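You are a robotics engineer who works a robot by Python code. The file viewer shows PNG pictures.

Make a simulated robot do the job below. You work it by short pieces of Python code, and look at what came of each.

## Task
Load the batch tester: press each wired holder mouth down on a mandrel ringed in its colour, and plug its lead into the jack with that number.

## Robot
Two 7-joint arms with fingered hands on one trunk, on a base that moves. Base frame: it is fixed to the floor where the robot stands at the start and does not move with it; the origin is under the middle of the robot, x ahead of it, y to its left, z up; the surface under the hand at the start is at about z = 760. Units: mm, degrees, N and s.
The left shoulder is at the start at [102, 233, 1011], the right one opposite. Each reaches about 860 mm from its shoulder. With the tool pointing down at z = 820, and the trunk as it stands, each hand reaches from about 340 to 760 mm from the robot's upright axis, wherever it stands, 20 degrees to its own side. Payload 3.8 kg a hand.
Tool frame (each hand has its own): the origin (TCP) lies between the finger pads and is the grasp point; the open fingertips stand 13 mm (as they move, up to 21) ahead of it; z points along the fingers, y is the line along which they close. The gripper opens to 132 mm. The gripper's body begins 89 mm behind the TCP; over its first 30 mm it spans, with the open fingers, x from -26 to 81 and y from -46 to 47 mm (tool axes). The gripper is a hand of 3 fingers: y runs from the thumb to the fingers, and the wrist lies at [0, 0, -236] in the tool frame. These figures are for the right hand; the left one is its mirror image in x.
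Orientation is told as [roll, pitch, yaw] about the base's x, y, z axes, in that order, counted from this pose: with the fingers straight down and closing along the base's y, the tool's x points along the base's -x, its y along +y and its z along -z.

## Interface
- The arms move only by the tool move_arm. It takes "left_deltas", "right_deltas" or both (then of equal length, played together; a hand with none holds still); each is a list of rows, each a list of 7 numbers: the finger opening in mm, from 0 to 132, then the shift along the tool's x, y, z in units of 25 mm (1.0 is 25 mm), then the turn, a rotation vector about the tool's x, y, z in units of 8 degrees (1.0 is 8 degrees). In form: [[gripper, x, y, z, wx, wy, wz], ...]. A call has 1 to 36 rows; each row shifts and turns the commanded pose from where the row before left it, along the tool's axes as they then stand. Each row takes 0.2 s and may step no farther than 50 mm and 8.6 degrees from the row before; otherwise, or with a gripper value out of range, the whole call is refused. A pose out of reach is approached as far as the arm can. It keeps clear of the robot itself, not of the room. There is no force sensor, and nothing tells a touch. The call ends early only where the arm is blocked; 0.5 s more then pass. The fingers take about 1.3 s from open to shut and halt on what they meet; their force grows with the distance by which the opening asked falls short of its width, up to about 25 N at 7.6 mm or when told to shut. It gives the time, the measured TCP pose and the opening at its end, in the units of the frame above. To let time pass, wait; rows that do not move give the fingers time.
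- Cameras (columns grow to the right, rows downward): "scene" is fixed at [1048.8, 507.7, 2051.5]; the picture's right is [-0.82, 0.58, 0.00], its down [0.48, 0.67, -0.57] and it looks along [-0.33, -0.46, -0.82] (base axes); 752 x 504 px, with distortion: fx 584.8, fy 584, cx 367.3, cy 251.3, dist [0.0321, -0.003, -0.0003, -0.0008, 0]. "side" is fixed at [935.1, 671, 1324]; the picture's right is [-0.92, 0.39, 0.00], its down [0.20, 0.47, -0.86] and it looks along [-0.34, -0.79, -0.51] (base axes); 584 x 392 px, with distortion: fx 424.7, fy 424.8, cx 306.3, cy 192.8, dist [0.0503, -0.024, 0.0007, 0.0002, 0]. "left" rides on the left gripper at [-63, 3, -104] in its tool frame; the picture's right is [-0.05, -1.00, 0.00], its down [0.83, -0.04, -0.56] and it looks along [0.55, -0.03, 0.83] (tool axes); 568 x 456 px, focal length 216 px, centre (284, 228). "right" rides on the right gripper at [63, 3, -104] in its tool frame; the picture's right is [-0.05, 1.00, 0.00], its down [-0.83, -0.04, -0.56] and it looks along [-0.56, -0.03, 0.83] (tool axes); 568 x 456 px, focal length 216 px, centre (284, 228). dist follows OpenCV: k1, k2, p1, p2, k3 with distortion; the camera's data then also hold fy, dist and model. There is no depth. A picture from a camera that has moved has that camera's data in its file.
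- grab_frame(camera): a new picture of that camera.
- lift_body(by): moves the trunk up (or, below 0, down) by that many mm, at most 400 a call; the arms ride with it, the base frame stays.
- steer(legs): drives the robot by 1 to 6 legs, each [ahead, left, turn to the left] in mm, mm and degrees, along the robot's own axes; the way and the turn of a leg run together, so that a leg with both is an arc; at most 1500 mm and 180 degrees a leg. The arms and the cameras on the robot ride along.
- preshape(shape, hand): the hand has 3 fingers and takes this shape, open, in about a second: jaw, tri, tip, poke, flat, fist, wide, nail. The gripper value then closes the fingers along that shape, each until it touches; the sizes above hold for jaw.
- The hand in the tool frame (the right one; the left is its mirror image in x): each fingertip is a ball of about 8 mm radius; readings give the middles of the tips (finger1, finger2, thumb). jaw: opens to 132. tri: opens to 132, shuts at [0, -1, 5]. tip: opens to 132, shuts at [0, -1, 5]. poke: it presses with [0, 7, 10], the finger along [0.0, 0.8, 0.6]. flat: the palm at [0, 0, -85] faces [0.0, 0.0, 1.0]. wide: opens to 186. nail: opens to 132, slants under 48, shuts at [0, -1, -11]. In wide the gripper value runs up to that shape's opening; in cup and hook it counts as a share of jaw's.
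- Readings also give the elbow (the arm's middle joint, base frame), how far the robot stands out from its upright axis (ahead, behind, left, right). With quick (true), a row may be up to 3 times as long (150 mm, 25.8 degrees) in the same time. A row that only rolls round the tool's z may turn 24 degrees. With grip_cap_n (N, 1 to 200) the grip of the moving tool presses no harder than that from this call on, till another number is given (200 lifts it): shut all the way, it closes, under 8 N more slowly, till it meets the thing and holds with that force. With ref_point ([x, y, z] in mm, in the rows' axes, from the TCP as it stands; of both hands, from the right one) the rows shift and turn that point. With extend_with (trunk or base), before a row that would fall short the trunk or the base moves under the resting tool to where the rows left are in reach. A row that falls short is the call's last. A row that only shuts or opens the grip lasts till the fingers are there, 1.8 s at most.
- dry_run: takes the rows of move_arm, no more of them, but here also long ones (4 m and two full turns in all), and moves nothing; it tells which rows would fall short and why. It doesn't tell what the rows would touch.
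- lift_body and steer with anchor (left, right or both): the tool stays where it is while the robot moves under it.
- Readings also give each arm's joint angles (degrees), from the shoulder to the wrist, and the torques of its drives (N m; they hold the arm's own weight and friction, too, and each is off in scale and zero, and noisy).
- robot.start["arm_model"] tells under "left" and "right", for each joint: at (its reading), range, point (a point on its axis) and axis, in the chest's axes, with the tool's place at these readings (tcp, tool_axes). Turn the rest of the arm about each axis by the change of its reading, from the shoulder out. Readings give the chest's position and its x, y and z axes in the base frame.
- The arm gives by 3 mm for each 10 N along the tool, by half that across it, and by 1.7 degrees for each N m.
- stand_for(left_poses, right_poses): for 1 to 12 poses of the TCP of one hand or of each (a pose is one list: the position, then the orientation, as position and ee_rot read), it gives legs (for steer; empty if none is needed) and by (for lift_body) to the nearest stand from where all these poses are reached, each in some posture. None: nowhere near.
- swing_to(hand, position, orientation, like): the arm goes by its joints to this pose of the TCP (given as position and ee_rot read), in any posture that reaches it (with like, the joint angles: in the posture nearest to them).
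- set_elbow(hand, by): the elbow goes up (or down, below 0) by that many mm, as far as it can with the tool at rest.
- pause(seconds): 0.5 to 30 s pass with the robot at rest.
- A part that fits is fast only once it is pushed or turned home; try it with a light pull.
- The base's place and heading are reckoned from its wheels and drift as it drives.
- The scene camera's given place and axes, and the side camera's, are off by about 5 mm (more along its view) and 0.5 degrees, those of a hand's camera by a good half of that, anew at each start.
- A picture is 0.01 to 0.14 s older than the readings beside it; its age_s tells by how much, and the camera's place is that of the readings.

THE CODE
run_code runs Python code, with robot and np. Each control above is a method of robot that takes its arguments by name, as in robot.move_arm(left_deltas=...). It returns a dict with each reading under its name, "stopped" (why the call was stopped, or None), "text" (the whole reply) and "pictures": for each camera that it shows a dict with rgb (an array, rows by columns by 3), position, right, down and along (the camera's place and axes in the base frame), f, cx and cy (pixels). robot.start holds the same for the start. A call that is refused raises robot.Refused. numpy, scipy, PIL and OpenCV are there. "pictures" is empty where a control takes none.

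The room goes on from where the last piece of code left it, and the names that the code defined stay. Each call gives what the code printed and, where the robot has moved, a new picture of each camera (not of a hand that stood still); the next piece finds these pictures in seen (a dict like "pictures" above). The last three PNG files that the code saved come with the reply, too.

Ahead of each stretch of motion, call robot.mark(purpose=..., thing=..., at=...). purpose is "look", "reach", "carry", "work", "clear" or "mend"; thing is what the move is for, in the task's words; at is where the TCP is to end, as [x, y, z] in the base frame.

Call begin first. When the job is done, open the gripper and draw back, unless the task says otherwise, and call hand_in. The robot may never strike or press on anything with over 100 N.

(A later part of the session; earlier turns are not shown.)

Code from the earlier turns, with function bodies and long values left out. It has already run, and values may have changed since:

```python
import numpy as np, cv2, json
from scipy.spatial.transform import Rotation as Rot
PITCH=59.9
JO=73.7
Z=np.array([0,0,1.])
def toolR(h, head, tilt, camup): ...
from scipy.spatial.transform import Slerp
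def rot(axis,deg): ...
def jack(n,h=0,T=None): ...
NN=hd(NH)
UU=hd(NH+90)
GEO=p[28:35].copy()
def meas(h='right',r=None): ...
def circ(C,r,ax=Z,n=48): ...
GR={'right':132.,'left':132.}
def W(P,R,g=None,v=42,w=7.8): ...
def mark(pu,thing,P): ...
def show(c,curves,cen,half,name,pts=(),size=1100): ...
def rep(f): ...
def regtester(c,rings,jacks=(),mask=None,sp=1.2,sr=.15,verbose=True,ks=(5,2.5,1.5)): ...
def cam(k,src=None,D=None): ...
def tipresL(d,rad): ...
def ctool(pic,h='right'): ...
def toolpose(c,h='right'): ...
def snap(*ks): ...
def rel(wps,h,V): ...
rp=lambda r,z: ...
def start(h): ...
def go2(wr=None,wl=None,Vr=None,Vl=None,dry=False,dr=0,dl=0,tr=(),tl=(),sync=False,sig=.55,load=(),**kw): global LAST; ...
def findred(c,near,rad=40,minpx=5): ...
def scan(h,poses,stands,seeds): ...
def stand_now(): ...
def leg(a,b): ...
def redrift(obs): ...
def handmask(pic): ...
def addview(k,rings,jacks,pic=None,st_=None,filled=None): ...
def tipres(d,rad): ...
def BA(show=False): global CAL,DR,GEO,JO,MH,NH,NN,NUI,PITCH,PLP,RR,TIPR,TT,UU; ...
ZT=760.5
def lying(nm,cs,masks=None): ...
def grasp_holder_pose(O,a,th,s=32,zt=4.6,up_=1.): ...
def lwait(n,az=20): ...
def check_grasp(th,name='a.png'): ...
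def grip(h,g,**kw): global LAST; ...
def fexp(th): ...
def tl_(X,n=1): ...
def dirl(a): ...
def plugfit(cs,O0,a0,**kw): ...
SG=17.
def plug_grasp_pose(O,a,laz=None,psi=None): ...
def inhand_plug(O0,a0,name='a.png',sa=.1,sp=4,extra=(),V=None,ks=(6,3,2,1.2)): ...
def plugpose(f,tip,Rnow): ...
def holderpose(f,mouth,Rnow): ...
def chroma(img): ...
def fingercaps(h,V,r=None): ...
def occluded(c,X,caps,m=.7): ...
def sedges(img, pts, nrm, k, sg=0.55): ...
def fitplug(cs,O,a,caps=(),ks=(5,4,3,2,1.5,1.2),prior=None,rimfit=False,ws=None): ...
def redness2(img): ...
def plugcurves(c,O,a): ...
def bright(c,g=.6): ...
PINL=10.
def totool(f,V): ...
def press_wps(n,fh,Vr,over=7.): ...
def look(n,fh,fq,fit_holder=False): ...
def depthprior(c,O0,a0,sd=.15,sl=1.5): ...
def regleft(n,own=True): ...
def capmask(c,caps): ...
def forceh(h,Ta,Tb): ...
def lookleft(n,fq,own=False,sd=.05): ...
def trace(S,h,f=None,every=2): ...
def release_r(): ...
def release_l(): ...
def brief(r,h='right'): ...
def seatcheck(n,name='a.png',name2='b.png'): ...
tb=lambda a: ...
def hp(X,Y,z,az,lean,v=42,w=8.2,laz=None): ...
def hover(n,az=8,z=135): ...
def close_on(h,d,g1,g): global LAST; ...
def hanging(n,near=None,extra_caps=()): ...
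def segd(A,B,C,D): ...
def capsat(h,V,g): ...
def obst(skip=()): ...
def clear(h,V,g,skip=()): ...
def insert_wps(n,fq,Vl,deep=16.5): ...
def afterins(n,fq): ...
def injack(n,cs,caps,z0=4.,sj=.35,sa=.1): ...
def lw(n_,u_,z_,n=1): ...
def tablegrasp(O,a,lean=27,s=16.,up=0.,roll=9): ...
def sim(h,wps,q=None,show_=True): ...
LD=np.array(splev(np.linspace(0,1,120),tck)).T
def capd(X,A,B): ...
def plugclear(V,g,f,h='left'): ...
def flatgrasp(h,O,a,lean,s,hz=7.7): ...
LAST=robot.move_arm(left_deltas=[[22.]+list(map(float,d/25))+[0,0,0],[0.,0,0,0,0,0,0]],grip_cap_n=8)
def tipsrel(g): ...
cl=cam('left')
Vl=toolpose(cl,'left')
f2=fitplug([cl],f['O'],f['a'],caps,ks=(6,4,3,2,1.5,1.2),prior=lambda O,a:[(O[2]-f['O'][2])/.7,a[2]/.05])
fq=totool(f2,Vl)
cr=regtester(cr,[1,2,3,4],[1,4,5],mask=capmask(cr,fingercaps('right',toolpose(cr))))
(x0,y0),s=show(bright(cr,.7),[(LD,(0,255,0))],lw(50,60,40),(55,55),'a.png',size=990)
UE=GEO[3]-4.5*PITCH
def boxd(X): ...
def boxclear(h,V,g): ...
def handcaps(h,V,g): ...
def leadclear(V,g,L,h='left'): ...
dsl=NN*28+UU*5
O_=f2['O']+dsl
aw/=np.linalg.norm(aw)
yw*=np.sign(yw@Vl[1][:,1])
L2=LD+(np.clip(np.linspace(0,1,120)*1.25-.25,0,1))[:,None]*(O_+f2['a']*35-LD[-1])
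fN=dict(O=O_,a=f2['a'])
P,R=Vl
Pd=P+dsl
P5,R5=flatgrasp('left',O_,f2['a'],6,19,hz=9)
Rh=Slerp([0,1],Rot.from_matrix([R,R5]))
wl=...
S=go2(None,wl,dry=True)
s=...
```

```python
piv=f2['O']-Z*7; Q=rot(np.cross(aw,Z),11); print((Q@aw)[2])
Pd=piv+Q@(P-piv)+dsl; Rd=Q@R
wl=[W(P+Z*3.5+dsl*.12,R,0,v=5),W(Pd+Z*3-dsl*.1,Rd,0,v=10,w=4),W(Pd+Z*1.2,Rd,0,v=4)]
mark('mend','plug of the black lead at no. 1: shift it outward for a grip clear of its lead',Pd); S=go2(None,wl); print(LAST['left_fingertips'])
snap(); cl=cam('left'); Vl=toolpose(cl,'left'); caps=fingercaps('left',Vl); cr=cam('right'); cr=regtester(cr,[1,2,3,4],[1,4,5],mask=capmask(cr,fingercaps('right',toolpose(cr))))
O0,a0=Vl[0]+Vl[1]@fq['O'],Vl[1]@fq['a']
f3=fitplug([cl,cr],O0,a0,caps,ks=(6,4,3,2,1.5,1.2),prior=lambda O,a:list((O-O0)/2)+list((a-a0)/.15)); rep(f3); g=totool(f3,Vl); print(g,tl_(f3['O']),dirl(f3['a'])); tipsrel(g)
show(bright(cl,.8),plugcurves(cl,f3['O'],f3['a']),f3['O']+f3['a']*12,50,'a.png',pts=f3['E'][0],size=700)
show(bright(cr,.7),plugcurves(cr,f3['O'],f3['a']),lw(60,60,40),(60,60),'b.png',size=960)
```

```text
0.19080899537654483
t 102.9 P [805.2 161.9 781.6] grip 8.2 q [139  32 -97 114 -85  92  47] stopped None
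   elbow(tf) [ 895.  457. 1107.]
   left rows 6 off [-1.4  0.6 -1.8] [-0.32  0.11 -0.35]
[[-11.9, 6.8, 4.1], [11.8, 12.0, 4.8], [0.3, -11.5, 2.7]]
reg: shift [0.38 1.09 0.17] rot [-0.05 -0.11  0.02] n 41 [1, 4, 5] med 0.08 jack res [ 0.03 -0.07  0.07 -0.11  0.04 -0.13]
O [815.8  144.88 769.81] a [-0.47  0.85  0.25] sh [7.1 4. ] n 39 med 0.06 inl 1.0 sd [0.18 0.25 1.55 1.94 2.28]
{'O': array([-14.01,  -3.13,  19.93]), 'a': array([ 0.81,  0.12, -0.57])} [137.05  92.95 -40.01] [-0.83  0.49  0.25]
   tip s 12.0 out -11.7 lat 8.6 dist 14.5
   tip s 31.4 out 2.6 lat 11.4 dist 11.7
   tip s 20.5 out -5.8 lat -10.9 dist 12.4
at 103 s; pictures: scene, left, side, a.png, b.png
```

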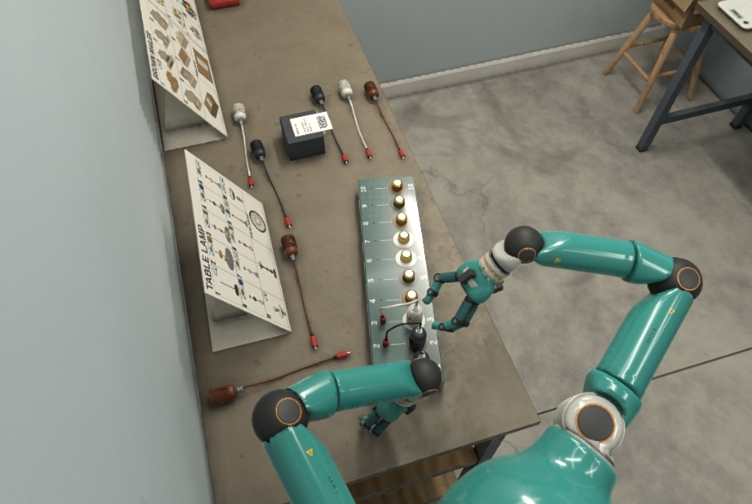

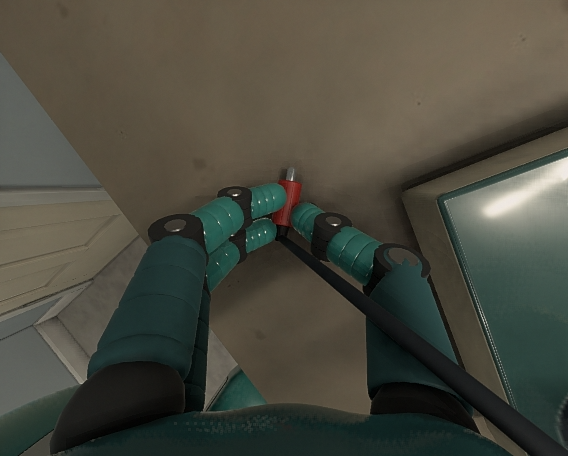

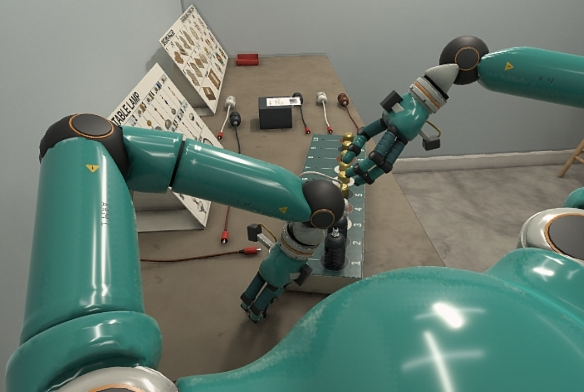

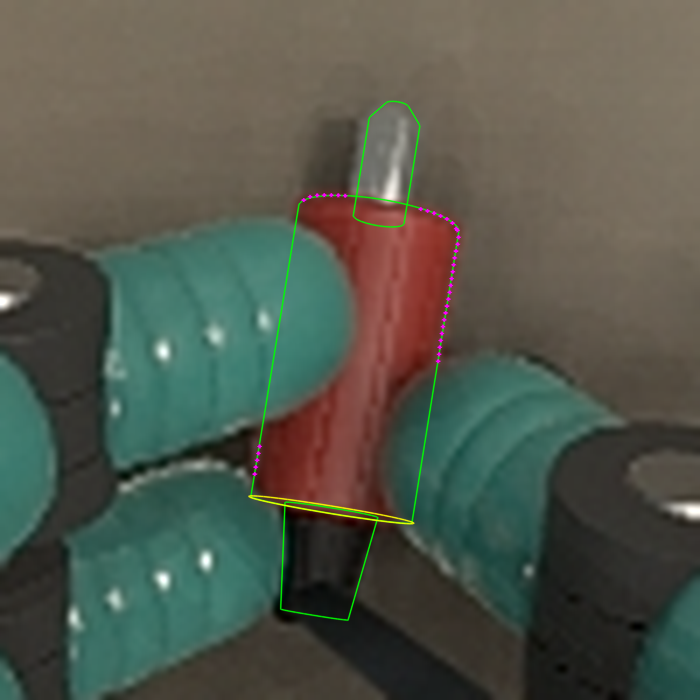

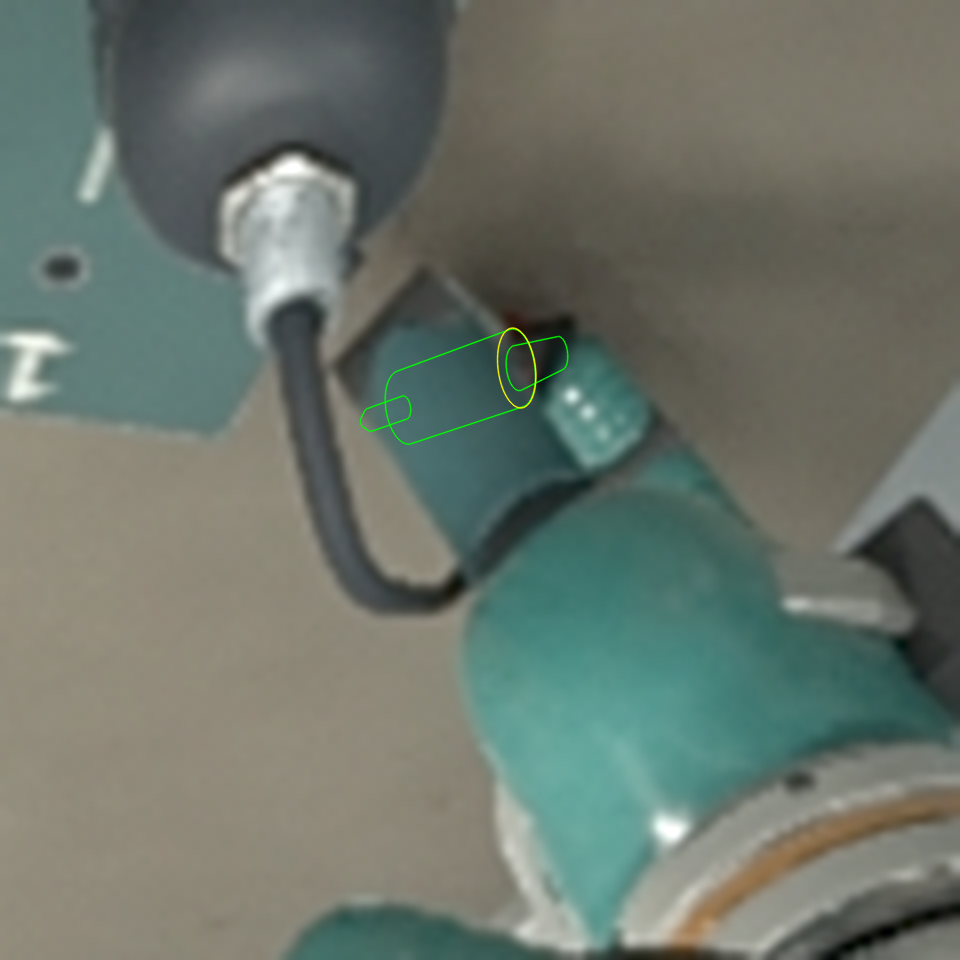

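```python
P,R=Vl; aw=np.r_[f3['a'][:2],0]; aw/=np.linalg.norm(aw); yw=np.cross(aw,Z); yw*=np.sign(yw@R[:,1])
O_=np.r_[f3['O'][:2],ZT+7.3]; fN=dict(O=O_,a=aw)
L2=LD+(np.clip(np.linspace(0,1,120)*1.25-.25,0,1))[:,None]*(O_+aw*35+Z*3-LD[-1])
P5,R5=flatgrasp('left',O_,aw,7,19,hz=9); Rh=Slerp([0,1],Rot.from_matrix([R,R5])); Pd=P
wl=[W(Pd,R,12,v=4),W(Pd+Z*.5,R,27,v=4),W(Pd+aw*2+Z*.5,R,28,v=3),W(Pd+aw*16+Z*1,R,28,v=11),W(Pd+aw*52+Z*7+yw*3,R,28,v=17),
    W(Pd+aw*50+Z*24+yw*38,Rh(.3).as_matrix(),26,v=22),W(Pd+aw*5+Z*28+yw*38,Rh(.9).as_matrix(),26,v=22),W(P5-aw*8+Z*28+yw*18,R5,26,v=18),W(P5-aw*6+Z*24,R5,26,v=14)]
S=go2(None,wl,dry=True)
for s in S['left']: print(tl_(s[0]).round(),round(s[2]),leadclear(s[:2],max(s[2],10),L2),plugclear(s[:2],max(s[2],10),fN),boxclear('left',s[:2],max(s[2],10)))
trace(S,'left',every=3)
```

```text
14 rows ['every row is in reach']
[119. 102. -28.] 2 (-8.3, 11) 0.5 11.9
[119. 102. -26.] 22 (-8.7, 11) 5.8 10.4
[115. 104. -26.] 28 (-12.2, 11) 8.6 11.4
[107. 110. -25.] 28 (-7.9, 11) 9.5 16.5
[ 95. 118. -23.] 28 (3.5, 9) 16.2 24.8
[ 83. 128. -20.] 28 (11.3, 9) 27.3 35.2
[ 83. 140. -14.] 27 (15.1, 9) 32.6 50.1
[ 93. 153.  -6.] 26 (19.0, 11) 35.1 66.1
[109. 152.  -1.] 26 (15.9, 11) 30.4 68.5
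[126. 141.   0.] 26 (17.1, 9) 24.0 62.0
[134. 127.  -2.] 26 (17.8, 9) 19.1 50.5
[133. 112.  -7.] 26 (16.5, 9) 15.2 36.2
[127. 103. -10.] 26 (15.5, 9) 17.3 25.8
[125. 100. -11.] 26 (15.6, 9) 18.1 22.7
0 tcp [718. 398. 782.] wrist [619. 416. 996.] elbow [ 894.  455. 1107.] [140  31 -97 114 -84  92  47] 0.0
3 tcp [708. 408. 785.] wrist [609. 426. 998.] elbow [ 885.  454. 1111.] [140  30 -96 115 -83  92  49] 0.0
6 tcp [692. 443. 796.] wrist [ 599.  461. 1012.] elbow [ 878.  456. 1122.] [142  29 -94 121 -80  91  55] 0.0
9 tcp [734. 434. 810.] wrist [ 689.  447. 1041.] elbow [ 974.  495. 1118.] [138  47 -90 127 -81  85  44] 0.0
12 tcp [727. 396. 800.] wrist [ 698.  408. 1034.] elbow [ 977.  490. 1101.] [135  47 -90 120 -83  82  36] 0.0
13 tcp [724. 394. 799.] wrist [ 695.  405. 1033.] elbow [ 974.  488. 1100.] [135  46 -90 119 -83  82  36] 0.0
at 103 s; pictures: scene, side
```

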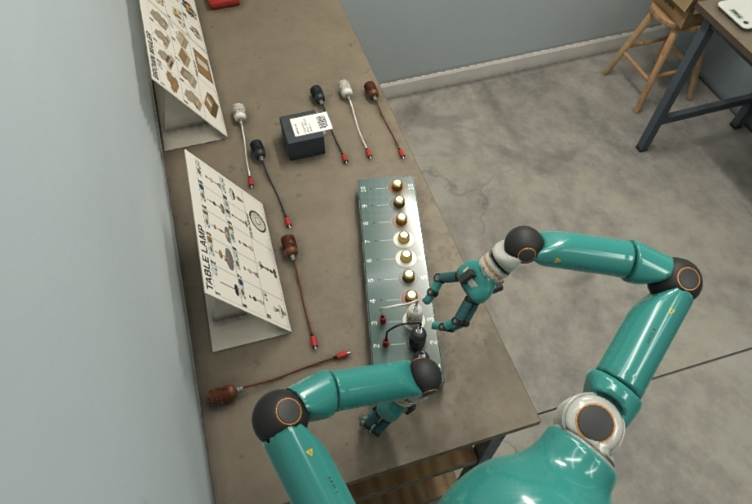

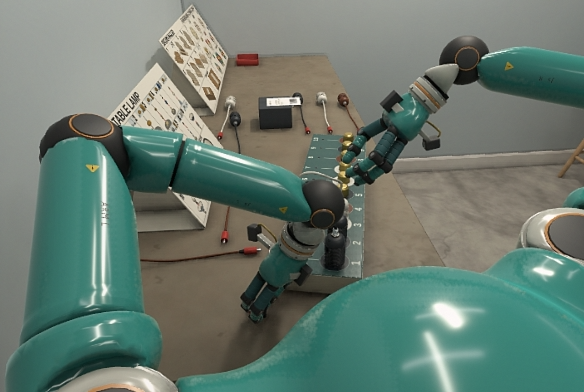

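```python
wl=[W(Pd,R,20,v=4),W(Pd+Z*.5,R,28,v=1),W(Pd+aw*2+Z*.5,R,28,v=2)]+wl[3:]
mark('mend','plug of the black lead at no. 1: grip anew with the thumb clear of the lead',P5+Z*24); S=go2(None,wl)
snap()
cl=cam('left'); cl=regtester(cl,[1,2],[1,1],mask=capmask(cl,fingercaps('left',toolpose(cl,'left')))); Vl=toolpose(cl,'left'); caps=fingercaps('left',Vl)
cr=cam('right'); cr=regtester(cr,[1,2,3,4],[1,4,5],mask=capmask(cr,fingercaps('right',toolpose(cr)))); sd_=cam('side')
f1=fitplug([cl,cr,sd_],O_,aw,caps,ks=(8,6,4,3,2,1.5,1.2)); rep(f1); print(tl_(f1['O']),dirl(f1['a']),'incl',np.degrees(np.arcsin(f1['a'][2])),'lead end',tl_(f1['O']+f1['a']*35))
for i,(c_,nm,hh) in enumerate(((cl,'a.png',45),(cr,'b.png',60),(sd_,'c.png',60))): show(bright(c_,.8),plugcurves(c_,f1['O'],f1['a'])+[(L2,(255,0,0))],f1['O']+f1['a']*12+(Z*40 if i==2 else 0),hh,nm,pts=f1['E'][i],size=840)
```

```text
t 106.1 P [812.7 154.9 797.9] grip 26.8 q [134  47 -89 119 -83  83  36] stopped None
   elbow(tf) [ 976.  488. 1095.]
   left rows 14 off [ 3.7 -1.8 -1.3] [ 0.26 -0.07  0.16]
reg: shift [ 1.06  0.12 -0.63] rot [ 0.08 -0.02  0.02] n 26 [1, 1] med 0.145 jack res [-0.04 -0.13 -0.04 -0.13]
reg: shift [0.4  1.12 0.18] rot [-0.05 -0.08  0.01] n 40 [1, 4, 5] med 0.095 jack res [ 0.02 -0.1   0.03 -0.11  0.02 -0.16]
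O [822.24 143.81 769.5 ] a [-0.7   0.58  0.41] sh [7.1 4. ] n 121 med 0.27 inl 0.92 sd [0.21 0.33 0.8  1.6  1.86]
[143.14  95.3  -40.32] [-0.9   0.14  0.41] incl 23.972355479157738 lead end [111.55 100.3  -26.1 ]
at 106 s; pictures: scene, left, side, a.png, b.png, c.png
```

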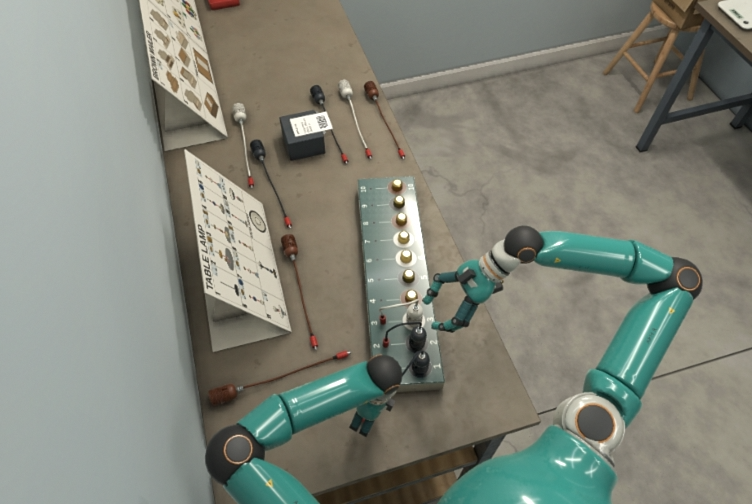

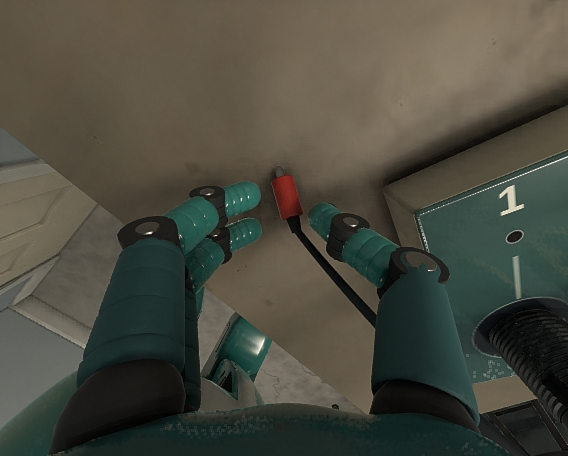

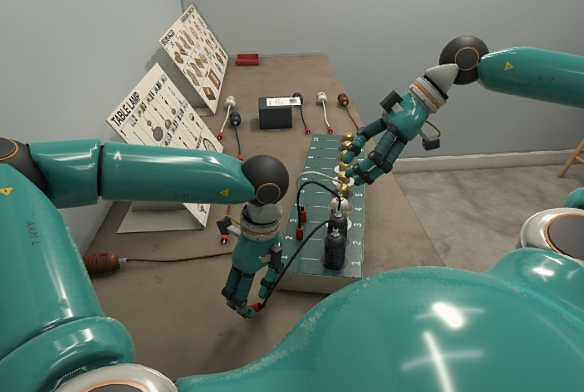

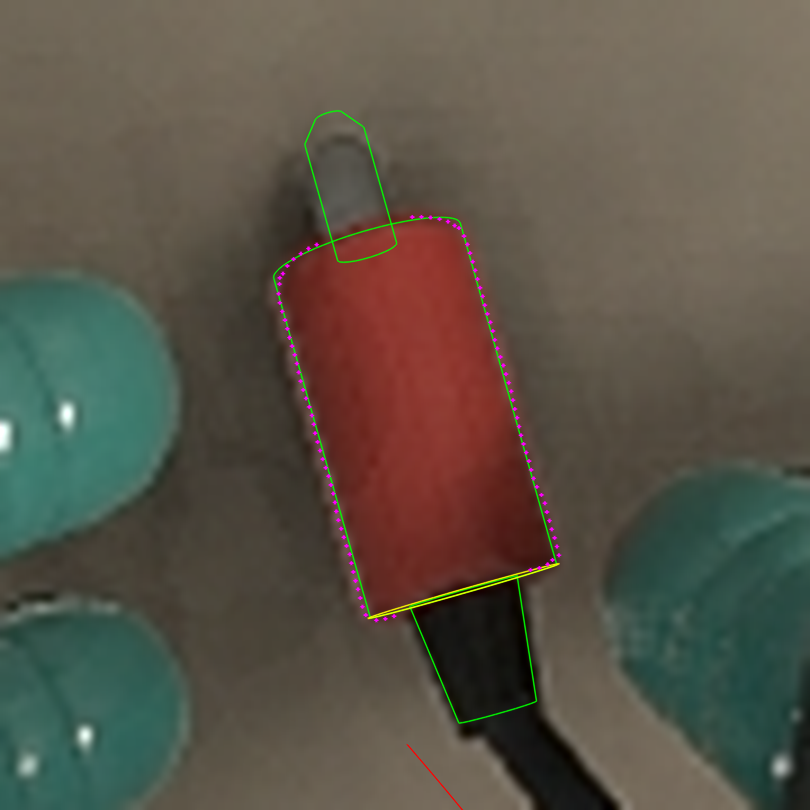

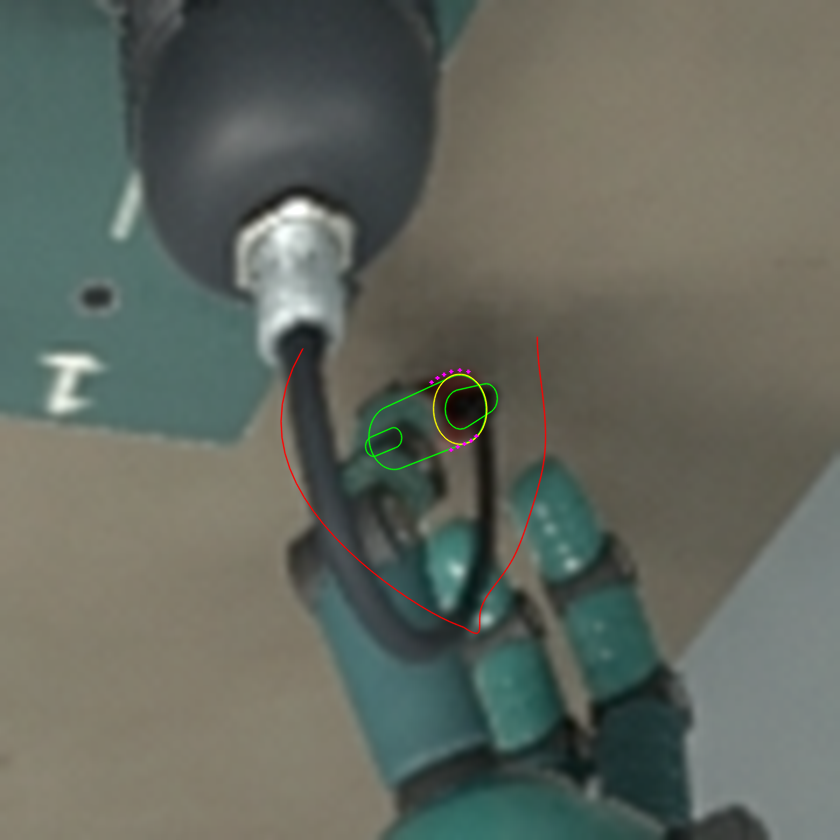

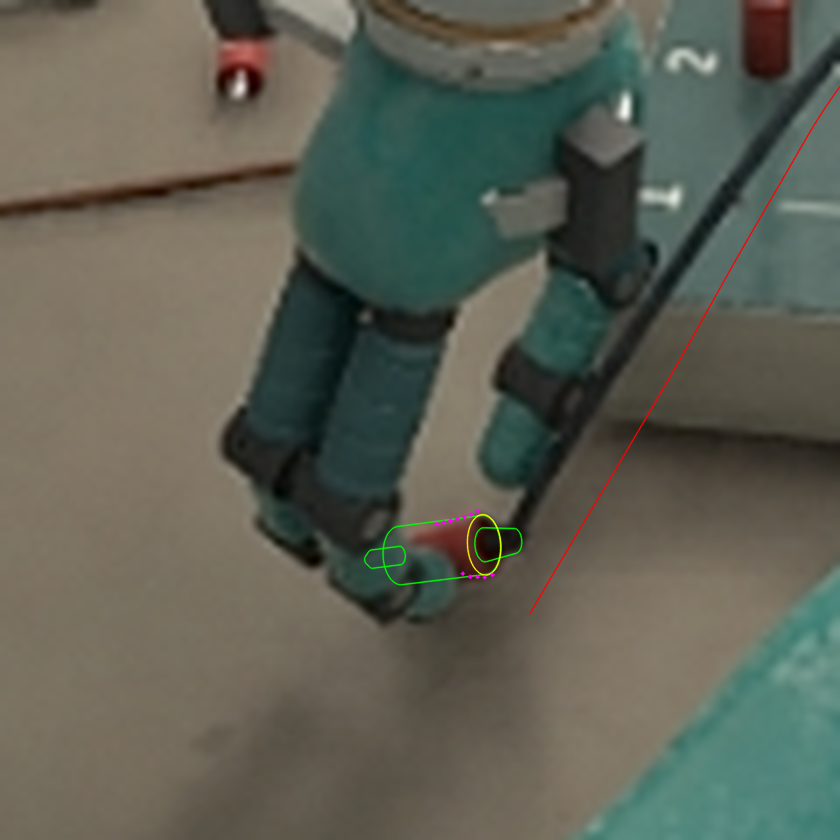

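```python
f1=fitplug([cl,cr,sd_],f1['O'],f1['a'],caps,ks=(2,1.5,1.2),prior=lambda O,a:[(O[2]-ZT-6.6)/.7]); rep(f1); print(tl_(f1['O']),dirl(f1['a']),'incl',np.degrees(np.arcsin(f1['a'][2])),'lead end',tl_(f1['O']+f1['a']*35))
L2=LD+(np.clip(np.linspace(0,1,120)*1.25-.25,0,1))[:,None]*(f1['O']+f1['a']*35-LD[-1])
for lean,roll,s in ((15,0,17),(20,0,17),(20,4,17),(24,5,17),(28,6,17)):
    Pg,Rg,head=tablegrasp(f1['O'],f1['a'],lean,s,0,roll); fq=totool(f1,(Pg,Rg))
    print(lean,roll,'psi',np.degrees(np.arctan2(fq['a'][0],-fq['a'][2])).round(),[round((A[2]-ZT),1) for A,B,r in capsat('left',(Pg,Rg),22)][::4],leadclear((Pg,Rg),22,L2),boxclear('left',(Pg,Rg),24))
    for hd_ in (135,148):
        Pi,Ri=plugpose(fq,jack(1,4),toolR('left',hd_,45,False)); o=sim('left',[W(Pg,Rg),W(Pg+Z*40,Rg),W(Pi+Z*30,Ri),W(Pi,Ri)])
        print('   ',hd_,'q',np.round(o[-1][0]).astype(int),'maxerr',round(max(x[1] for x in o),1),'max elbow X',round(max(x[2][0] for x in o)),clear('left',(Pi-Z*14,Ri),24))
```

```text
O [821.92 144.31 768.16] a [-0.69  0.56  0.47] sh [7.1 4. ] n 121 med 0.27 inl 0.93 sd [0.16 0.22 0.52 1.11 1.29]
[142.61  95.57 -41.66] [-0.88  0.13  0.47] incl 27.739546373314933 lead end [111.97 100.13 -25.37]
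15 0 psi 47.0 [np.float64(12.0), np.float64(18.2), np.float64(16.1)] (11.2, 0) 8.2
    135 q [115  41 -71  75 -46  82  10] maxerr 0.0 max elbow X 993 ([(np.float64(8.4), 'P2', 9), (np.float64(8.5), 'S2', 10)], 'panel', np.float64(-0.8))
    148 q [112  48 -69  87 -50  70  23] maxerr 0.0 max elbow X 1011 ([(np.float64(12.9), 'P2', 9), (np.float64(15.3), 'S2', 9)], 'panel', np.float64(-0.8))
20 0 psi 42.0 [np.float64(11.0), np.float64(19.2), np.float64(16.0)] (9.8, 12) 7.6
    135 q [117  41 -72  78 -49  82  13] maxerr 0.0 max elbow X 985 ([(np.float64(8.3), 'S2', 10), (np.float64(8.9), 'P2', 9)], 'panel', np.float64(-0.0))
    148 q [115  47 -71  88 -53  71  27] maxerr 0.0 max elbow X 1004 ([(np.float64(12.8), 'P2', 9), (np.float64(14.8), 'S2', 9)], 'panel', np.float64(-0.0))
20 4 psi 42.0 [np.float64(12.2), np.float64(20.3), np.float64(14.7)] (5.6, 12) 4.0
    135 q [117  41 -72  78 -49  82  13] maxerr 0.0 max elbow X 981 ([(np.float64(8.3), 'S2', 10), (np.float64(8.9), 'P2', 9)], 'panel', np.float64(-0.0))
    148 q [115  47 -71  88 -53  71  27] maxerr 0.0 max elbow X 1004 ([(np.float64(12.8), 'P2', 9), (np.float64(14.8), 'S2', 9)], 'panel', np.float64(-0.0))
24 5 psi 38.0 [np.float64(11.7), np.float64(21.4), np.float64(14.4)] (-1.2, 12) 2.8
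    135 q [119  41 -73  79 -52  81  15] maxerr 0.0 max elbow X 974 ([(np.float64(8.4), 'S2', 10), (np.float64(9.3), 'P2', 9)], 'panel', np.float64(0.6))
    148 q [118  47 -72  89 -55  71  29] maxerr 0.0 max elbow X 999 ([(np.float64(12.7), 'P2', 9), (np.float64(14.4), 'S2', 9)], 'panel', np.float64(0.6))
28 6 psi 34.0 [np.float64(11.2), np.float64(22.4), np.float64(14.0)] (-6.9, 12) 1.8
    135 q [121  41 -74  81 -54  81  17] maxerr 0.0 max elbow X 972 ([(np.float64(8.6), 'S2', 10), (np.float64(9.7), 'P2', 9)], 'panel', np.float64(1.2))
    148 q [120  46 -74  90 -58  72  32] maxerr 0.0 max elbow X 993 ([(np.float64(12.7), 'P2', 9), (np.float64(14.0), 'S2', 9)], 'panel', np.float64(1.2))
at 106 s; pictures: none, as the robot has not moved
```

```python
Pg,Rg,head=tablegrasp(f1['O'],f1['a'],22,17.5,0,0); fq=totool(f1,(Pg,Rg))
wl=[W(Pg+Z*17-f1['a']*3,Rg,26,v=8,w=7),W(Pg,Rg,24,v=7)]
S=go2(None,wl,None,Vl,dry=True)
print([(leadclear(s[:2],s[2],L2)[0],plugclear(s[:2],s[2],f1),boxclear('left',s[:2],s[2])) for s in S['left']])
if S['ok']:
    mark('reach','plug of the black lead at no. 1',Pg); go2(None,wl,None,Vl)
    snap()
    cl=cam('left'); cl=regtester(cl,[1,2],[1,1],mask=capmask(cl,fingercaps('left',toolpose(cl,'left')))); Vl=toolpose(cl,'left'); caps=fingercaps('left',Vl)
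    cr=cam('right'); cr=regtester(cr,[1,2,3,4],[1,4,5],mask=capmask(cr,fingercaps('right',toolpose(cr)))); sd_=cam('side')
    f2=fitplug([cl,cr,sd_],f1['O'],f1['a'],caps,ks=(6,4,3,2,1.5,1.2),prior=lambda O,a:[(O[2]-ZT-7.)/1.]); rep(f2); print(tl_(f2['O']),dirl(f2['a'])); g=totool(f2,Vl); print(g,'wanted',fq); tipsrel(g)
    for i,(c_,nm,hh) in enumerate(((cl,'a.png',55),(cr,'b.png',40),(sd_,'c.png',30))): show(bright(c_,.8),plugcurves(c_,f2['O'],f2['a']),f2['O']+f2['a']*12,hh,nm,pts=f2['E'][i],size=770)
```

```text
8 rows ['every row is in reach']
[(8.8, np.float64(7.1), np.float64(22.1)), (11.0, np.float64(8.3), np.float64(20.3)), (13.6, np.float64(9.9), np.float64(18.4)), (13.0, np.float64(7.5), np.float64(16.9)), (10.9, np.float64(5.2), np.float64(14.9)), (10.7, np.float64(4.0), np.float64(11.8)), (8.4, np.float64(4.8), np.float64(8.2)), (7.0, np.float64(5.5), np.float64(6.9))]
t 108.1 P [808.1 154.5 779.9] grip 24.9 q [139  36 -96 118 -89  88  68] stopped None
   elbow(tf) [ 917.  466. 1107.]
   left rows 8 off [-1.   1.4 -0.2] [-0.08  0.1  -0.53]
reg: shift [ 0.86  0.04 -1.11] rot [-0.13  0.07 -0.07] n 6 [1, 1] med 0.255 jack res [0.19 0.01 0.19 0.01]
reg: shift [0.43 1.16 0.26] rot [-0.05 -0.09  0.01] n 40 [1, 4, 5] med 0.08 jack res [ 0.04 -0.12  0.03 -0.11  0.02 -0.16]
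O [821.52 144.72 766.85] a [-0.66  0.52  0.55] sh [7.1 4. ] n 166 med 0.18 inl 0.87 sd [0.08 0.07 0.25 0.34 0.35]
[142.05  95.72 -42.97] [-0.83  0.11  0.55]
{'O': array([-11.45,   0.32,  19.19]), 'a': array([ 0.57, -0.02, -0.82])} wanted {'O': array([-11.31,   1.  ,  17.85]), 'a': array([ 0.65, -0.  , -0.76])}
   tip s 11.2 out -8.5 lat 19.9 dist 21.6
   tip s 24.9 out 11.3 lat 20.1 dist 23.0
   tip s 19.7 out 0.0 lat -20.8 dist 20.8
at 108 s; pictures: scene, left, side, a.png, b.png, c.png
```

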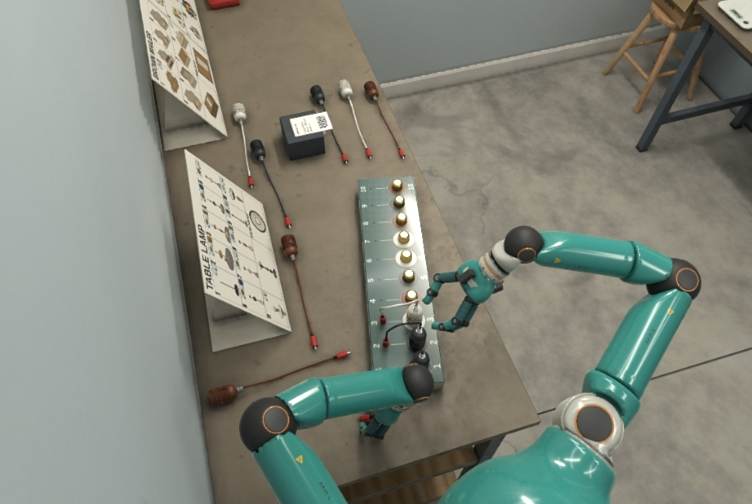

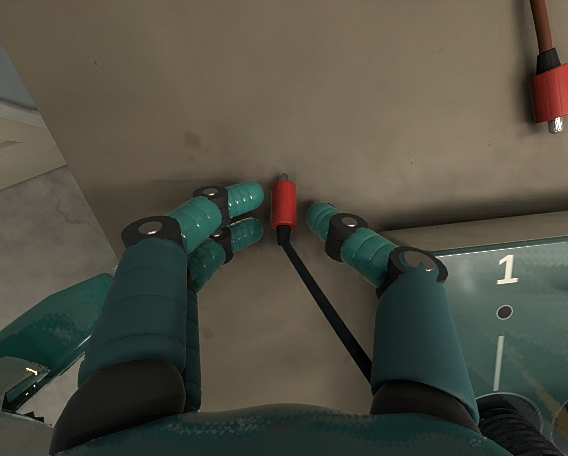

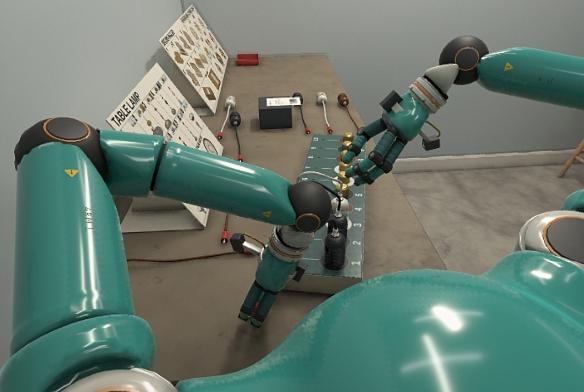

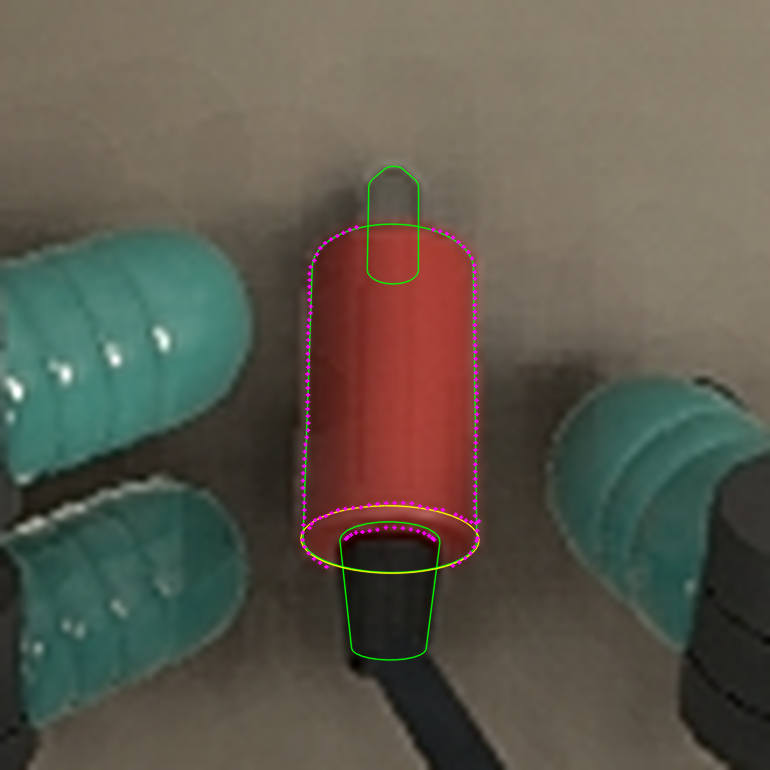

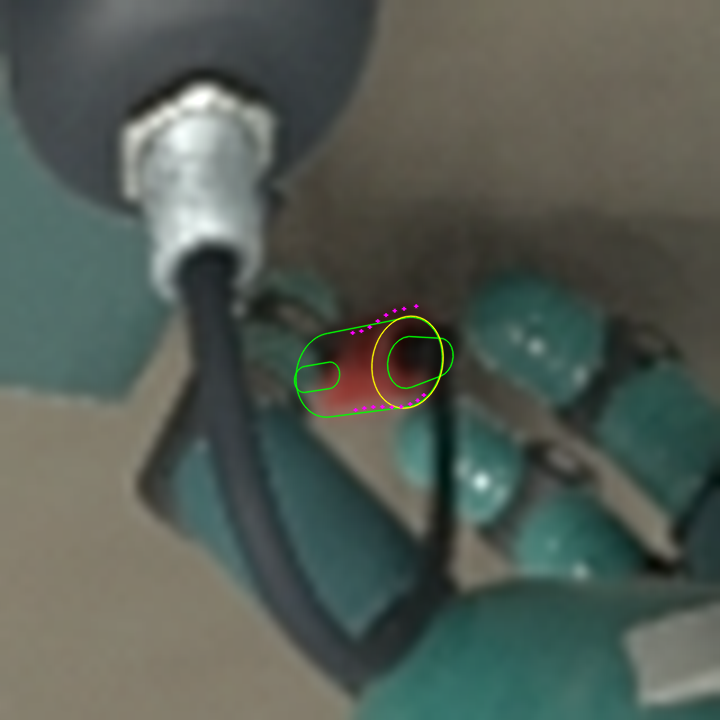

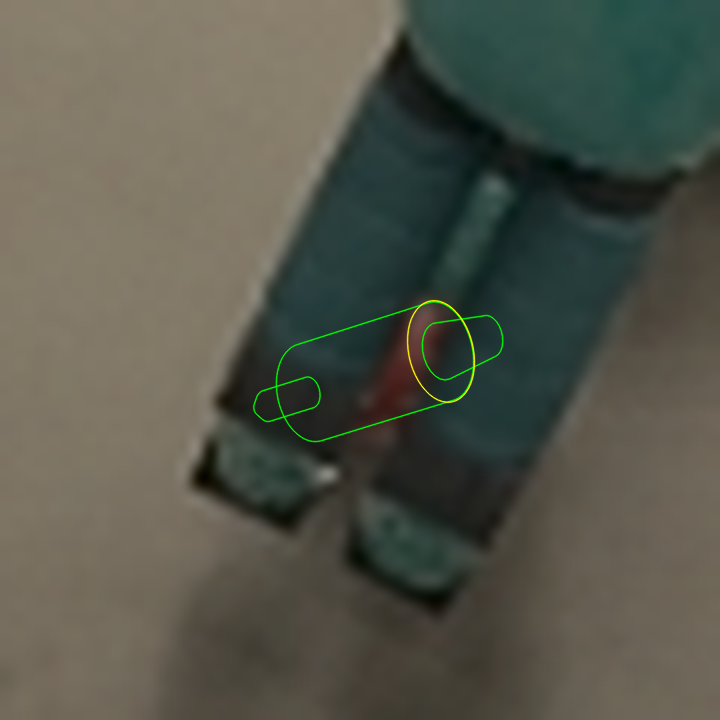

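```python
P,R=meas('left'); aw=np.r_[f2['a'][:2],0]; aw/=np.linalg.norm(aw); d=R.T@(-aw*1.6); upt=R.T@(Z*7-aw*1)/25
LAST=robot.move_arm(left_deltas=[[20.]+list(map(float,d/25))+[0,0,0],[0.,0,0,0,0,0,0]]+[[0.]+list(map(float,upt*k))+[0,0,0] for k in (.6,1.3,1.3)],grip_cap_n=200); GR['left']=0; brief(LAST,'left'); print(LAST['left_fingertips'])
snap()
cl=cam('left'); cl=regtester(cl,[1,2],[1,1],mask=capmask(cl,fingercaps('left',toolpose(cl,'left')))); Vl=toolpose(cl,'left'); caps=fingercaps('left',Vl)
cr=cam('right'); cr=regtester(cr,[1,2,3,4],[1,4,5],mask=capmask(cr,fingercaps('right',toolpose(cr)))); sd_=cam('side')
a0=np.array([.48,.03,-.88]); O0=np.array([0,1.5,4.])-19*a0; O0,a0=Vl[0]+Vl[1]@O0,Vl[1]@a0
f=fitplug([cl,cr],O0,a0,caps,ks=(6,4,3,2,1.5,1.2),prior=lambda O,a:list((O+SG*a-O0-SG*a0)/2.)); rep(f); fq=totool(f,Vl); print(fq,'G',fq['O']+SG*fq['a']); tipsrel(fq)
for i,(c_,nm,hh) in enumerate(((cl,'a.png',45),(cr,'b.png',40))): show(bright(c_,.8),plugcurves(c_,f['O'],f['a']),f['O']+f['a']*12,hh,nm,pts=f['E'][i],size=810)
```

```text
t 110.0 P [811.2 152.5 802.5] grip 8.5 q [141  38 -94 118 -86  90  67] stopped None
   elbow(tf) [ 924.  469. 1120.]
[[-12.7, 10.7, 5.3], [11.8, 10.5, 4.2], [-0.1, -9.2, 1.0]]
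reg: shift [ 2.25  1.31 -0.69] rot [-0.07 -0.   -0.04] n 26 [1, 1] med 0.09 jack res [-0.09 -0.02 -0.09 -0.02]
reg: shift [0.37 1.21 0.27] rot [-0.06 -0.07  0.01] n 40 [1, 4, 5] med 0.105 jack res [ 0.05 -0.13  0.06 -0.1  -0.03 -0.22]
O [820.77 145.29 786.45] a [-0.41  0.57  0.72] sh [7.1 4. ] n 82 med 0.37 inl 0.8 sd [0.18 0.12 0.42 0.47 0.47]
{'O': array([-5.57,  0.12, 20.06]), 'a': array([ 0.35,  0.18, -0.92])} G [0.4  3.2  4.45]
   tip s 13.0 out -11.9 lat 8.4 dist 14.6
   tip s 22.6 out 10.6 lat 6.4 dist 12.3
   tip s 17.7 out -1.7 lat -12.7 dist 12.9
at 110 s; pictures: scene, left, side, a.png, b.png
```

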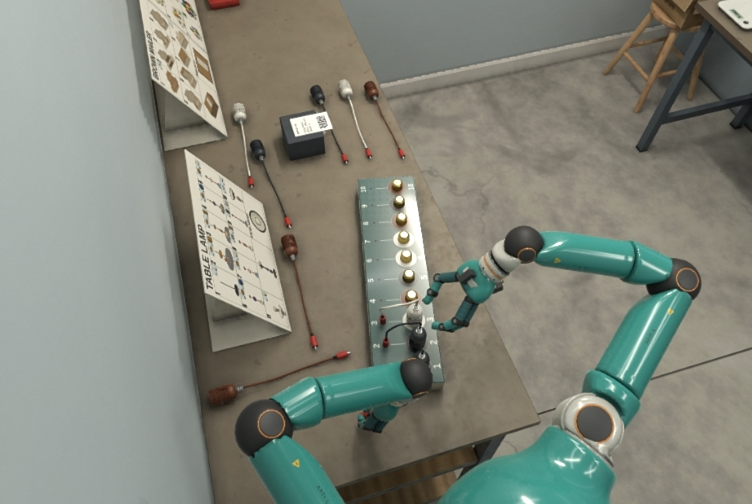

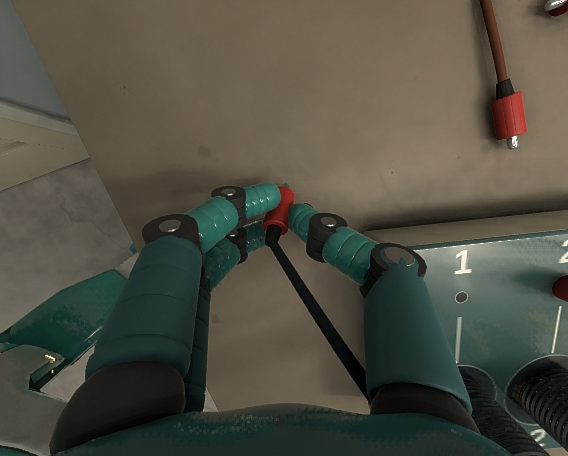

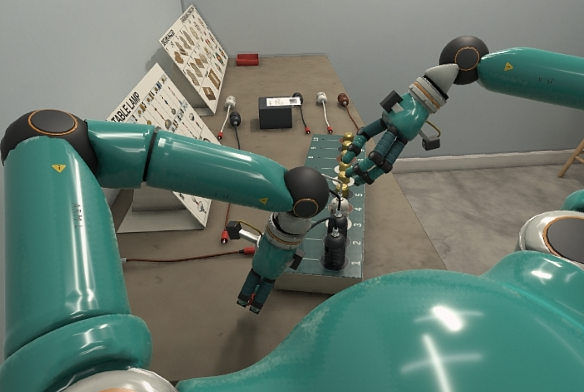

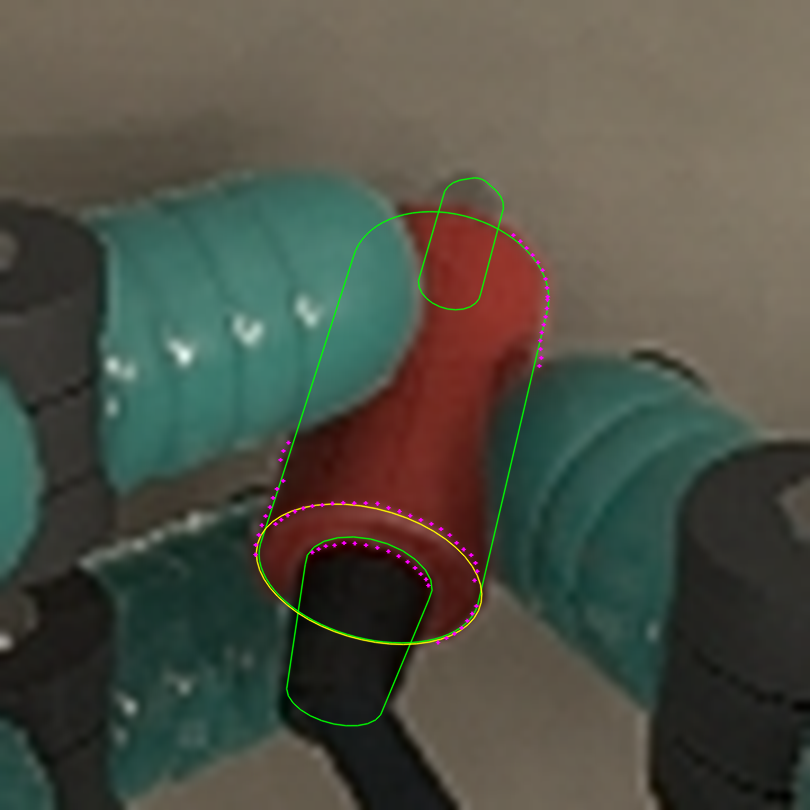

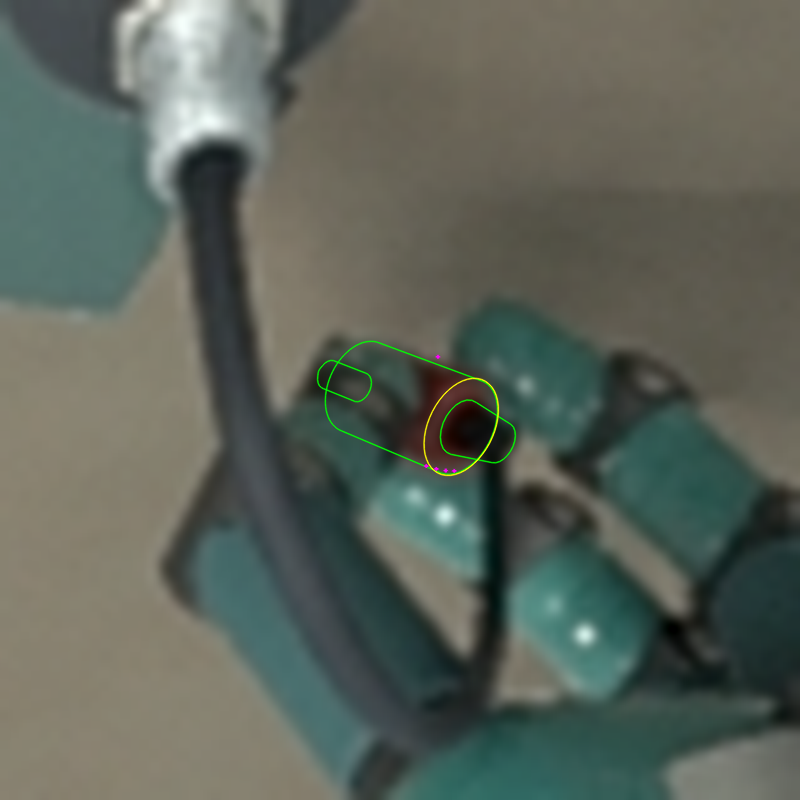

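```python
P,R=Vl
Pi,Ri=plugpose(fq,jack(1,7),toolR('left',150,20,False)); Rh=Slerp([0,1],Rot.from_matrix([R,Ri]))
wl=[W(lw(118,80,30),Rh(.4).as_matrix(),v=24,w=7),W(Pi+Z*16+UU*8+NN*6,Rh(.95).as_matrix(),v=26,w=7),W(Pi,Ri,v=9,w=3)]
S=go2(None,wl,None,Vl,dry=True); trace(S,'left',every=2)
print([(round(boxd(s[0]+s[1]@(fq['O']-PINL*fq['a']))),boxclear('left',s[:2],10),clear('left',s[:2],10)[0][0][0]) for s in S['left']], clear('left',(Pi-Z*17,Ri),28))
```

```text
10 rows ['every row is in reach']
0 tcp [726. 389. 807.] wrist [ 649.  418. 1028.] elbow [ 929.  471. 1119.] [141  38 -93 118 -85  89  66] 0.0
2 tcp [715. 378. 832.] wrist [ 680.  378. 1066.] elbow [ 956.  482. 1115.] [139  44 -88 111 -75  87  57] 0.0
4 tcp [691. 348. 849.] wrist [ 705.  319. 1083.] elbow [ 958.  477. 1096.] [135  43 -83  98 -66  86  48] 0.0
6 tcp [663. 314. 859.] wrist [ 723.  262. 1082.] elbow [ 944.  463. 1073.] [131  39 -80  83 -59  86  41] 0.0
8 tcp [654. 304. 849.] wrist [ 726.  247. 1066.] elbow [ 938.  458. 1060.] [129  37 -80  79 -58  85  39] 0.0
9 tcp [653. 303. 846.] wrist [ 726.  246. 1063.] elbow [ 937.  457. 1059.] [129  37 -80  79 -57  85  39] 0.0
[(66, np.float64(23.9), np.float64(86.3)), (59, np.float64(23.3), np.float64(86.4)), (49, np.float64(27.7), np.float64(86.3)), (33, np.float64(23.2), np.float64(79.7)), (14, np.float64(25.3), np.float64(63.6)), (15, np.float64(31.2), np.float64(50.2)), (19, np.float64(34.7), np.float64(33.5)), (15, np.float64(30.2), np.float64(23.5)), (8, np.float64(23.8), np.float64(17.1)), (6, np.float64(21.5), np.float64(15.1))] ([(np.float64(5.0), 'P2', 9), (np.float64(5.5), 'S2', 10)], 'panel', np.float64(3.9))
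at 110 s; pictures: scene, side
```

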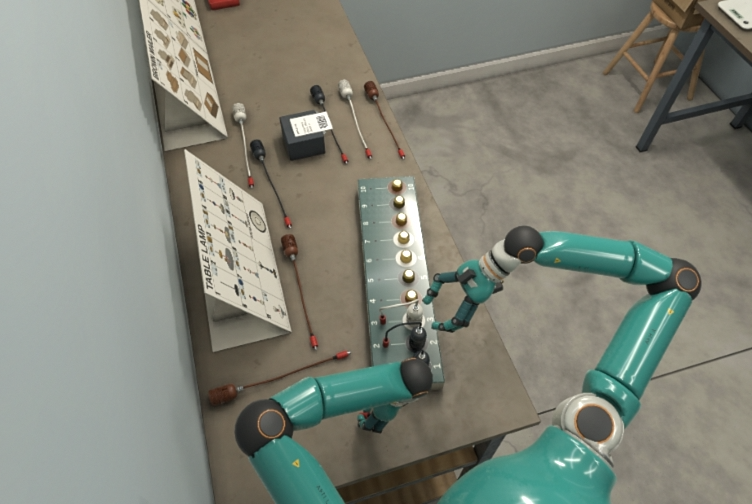

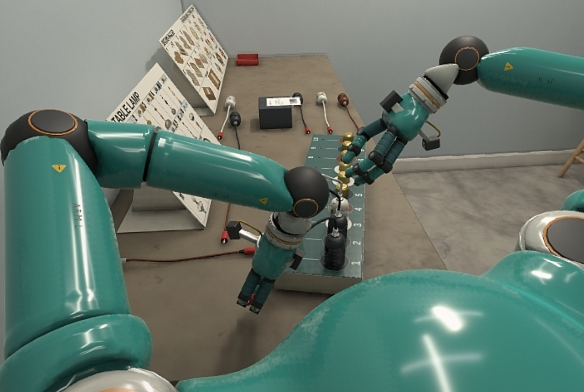

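```python
Pi,Ri=plugpose(fq,jack(1,7),toolR('left',167,20,False)); Rh=Slerp([0,1],Rot.from_matrix([R,Ri]))
wl=[W(lw(118,80,32),Rh(.4).as_matrix(),v=24,w=7),W(Pi+Z*16+UU*8+NN*6,Rh(.95).as_matrix(),v=26,w=7),W(Pi,Ri,v=9,w=3)]
S=go2(None,wl,None,Vl,dry=True); o=sim('left',wl); print(max(x[2][0] for x in o),clear('left',(Pi-Z*17,Ri),28))
if S['ok'] and max(x[2][0] for x in o)<992:
    mark('carry','plug of the black lead to jack 1',Pi); go2(None,wl,None,Vl); print(LAST['left_fingertips'])
    snap(); cl=regleft(1,True); Vl=toolpose(cl,'left'); caps=fingercaps('left',Vl)
    cr=cam('right'); cr=regtester(cr,[1,2,3,4],[1,4,5],mask=capmask(cr,fingercaps('right',toolpose(cr)))); sd_=cam('side')
    O0,a0=Vl[0]+Vl[1]@fq['O'],Vl[1]@fq['a']
    f=fitplug([cl,cr,sd_],O0,a0,caps,prior=lambda O,a:list((O+SG*a-O0-SG*a0)/1.5)); rep(f); g=totool(f,Vl); tipsrel(g)
    print('tip-jack',tl_(f['O']-PINL*f['a'],1)-np.array([JO,0,0]),'axis',np.degrees(dirl(f['a'])[:2]),'tool G',g['O']+SG*g['a'],'a',np.round(g['a'],3))
    for i,(c_,nm,hh) in enumerate(((cl,'a.png',45),(cr,'b.png',36),(sd_,'c.png',22))): show(bright(c_,.7),plugcurves(c_,f['O'],f['a'])+[(circ(jack(1),3),(0,255,255))],f['O']+Z*5,hh,nm,pts=f['E'][i],size=880)
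```

```text
11 rows ['every row is in reach']
968.8955395492308 ([(np.float64(13.1), 'P2', 9), (np.float64(15.8), 'P2', 10)], 'panel', np.float64(3.9))
t 112.5 P [715.4  93.1 845.2] grip 8.4 q [128  42 -79  87 -60  78  57] stopped None
   elbow(tf) [ 964.  471. 1060.]
   left rows 11 off [-0.1  1.2 -1.1] [ 0.27  0.1  -0.41]
[[-12.7, 10.7, 5.3], [11.8, 10.5, 4.2], [-0.1, -9.2, 1.0]]
reg: shift [ 0.72  0.26 -0.78] rot [-0.02 -0.01 -0.18] n 30 [1, 4, 1, 1, 1] med 0.085 jack res [-0.01 -0.02 -0.48 -0.65 -0.01 -0.02 -0.01 -0.02 -0.01 -0.02]
reg: shift [0.38 1.19 0.24] rot [-0.06 -0.07  0.01] n 40 [1, 4, 5] med 0.095 jack res [ 0.03 -0.12  0.03 -0.11  0.01 -0.16]
O [714.47  96.79 826.75] a [ 0.04 -0.01  1.  ] sh [7.1 4. ] n 102 med 0.23 inl 0.98 sd [0.28 0.11 0.22 0.3  0.7 ]
   tip s 13.0 out -12.1 lat 7.9 dist 14.5
   tip s 21.6 out 10.7 lat 6.1 dist 12.4
   tip s 17.4 out -1.6 lat -13.2 dist 13.2
tip-jack [-0.1  -0.05  6.93] axis [2.21 0.33] tool G [0.51 3.67 4.07] a [ 0.31  0.18 -0.93]
at 113 s; pictures: scene, left, side, a.png, b.png, c.png
```

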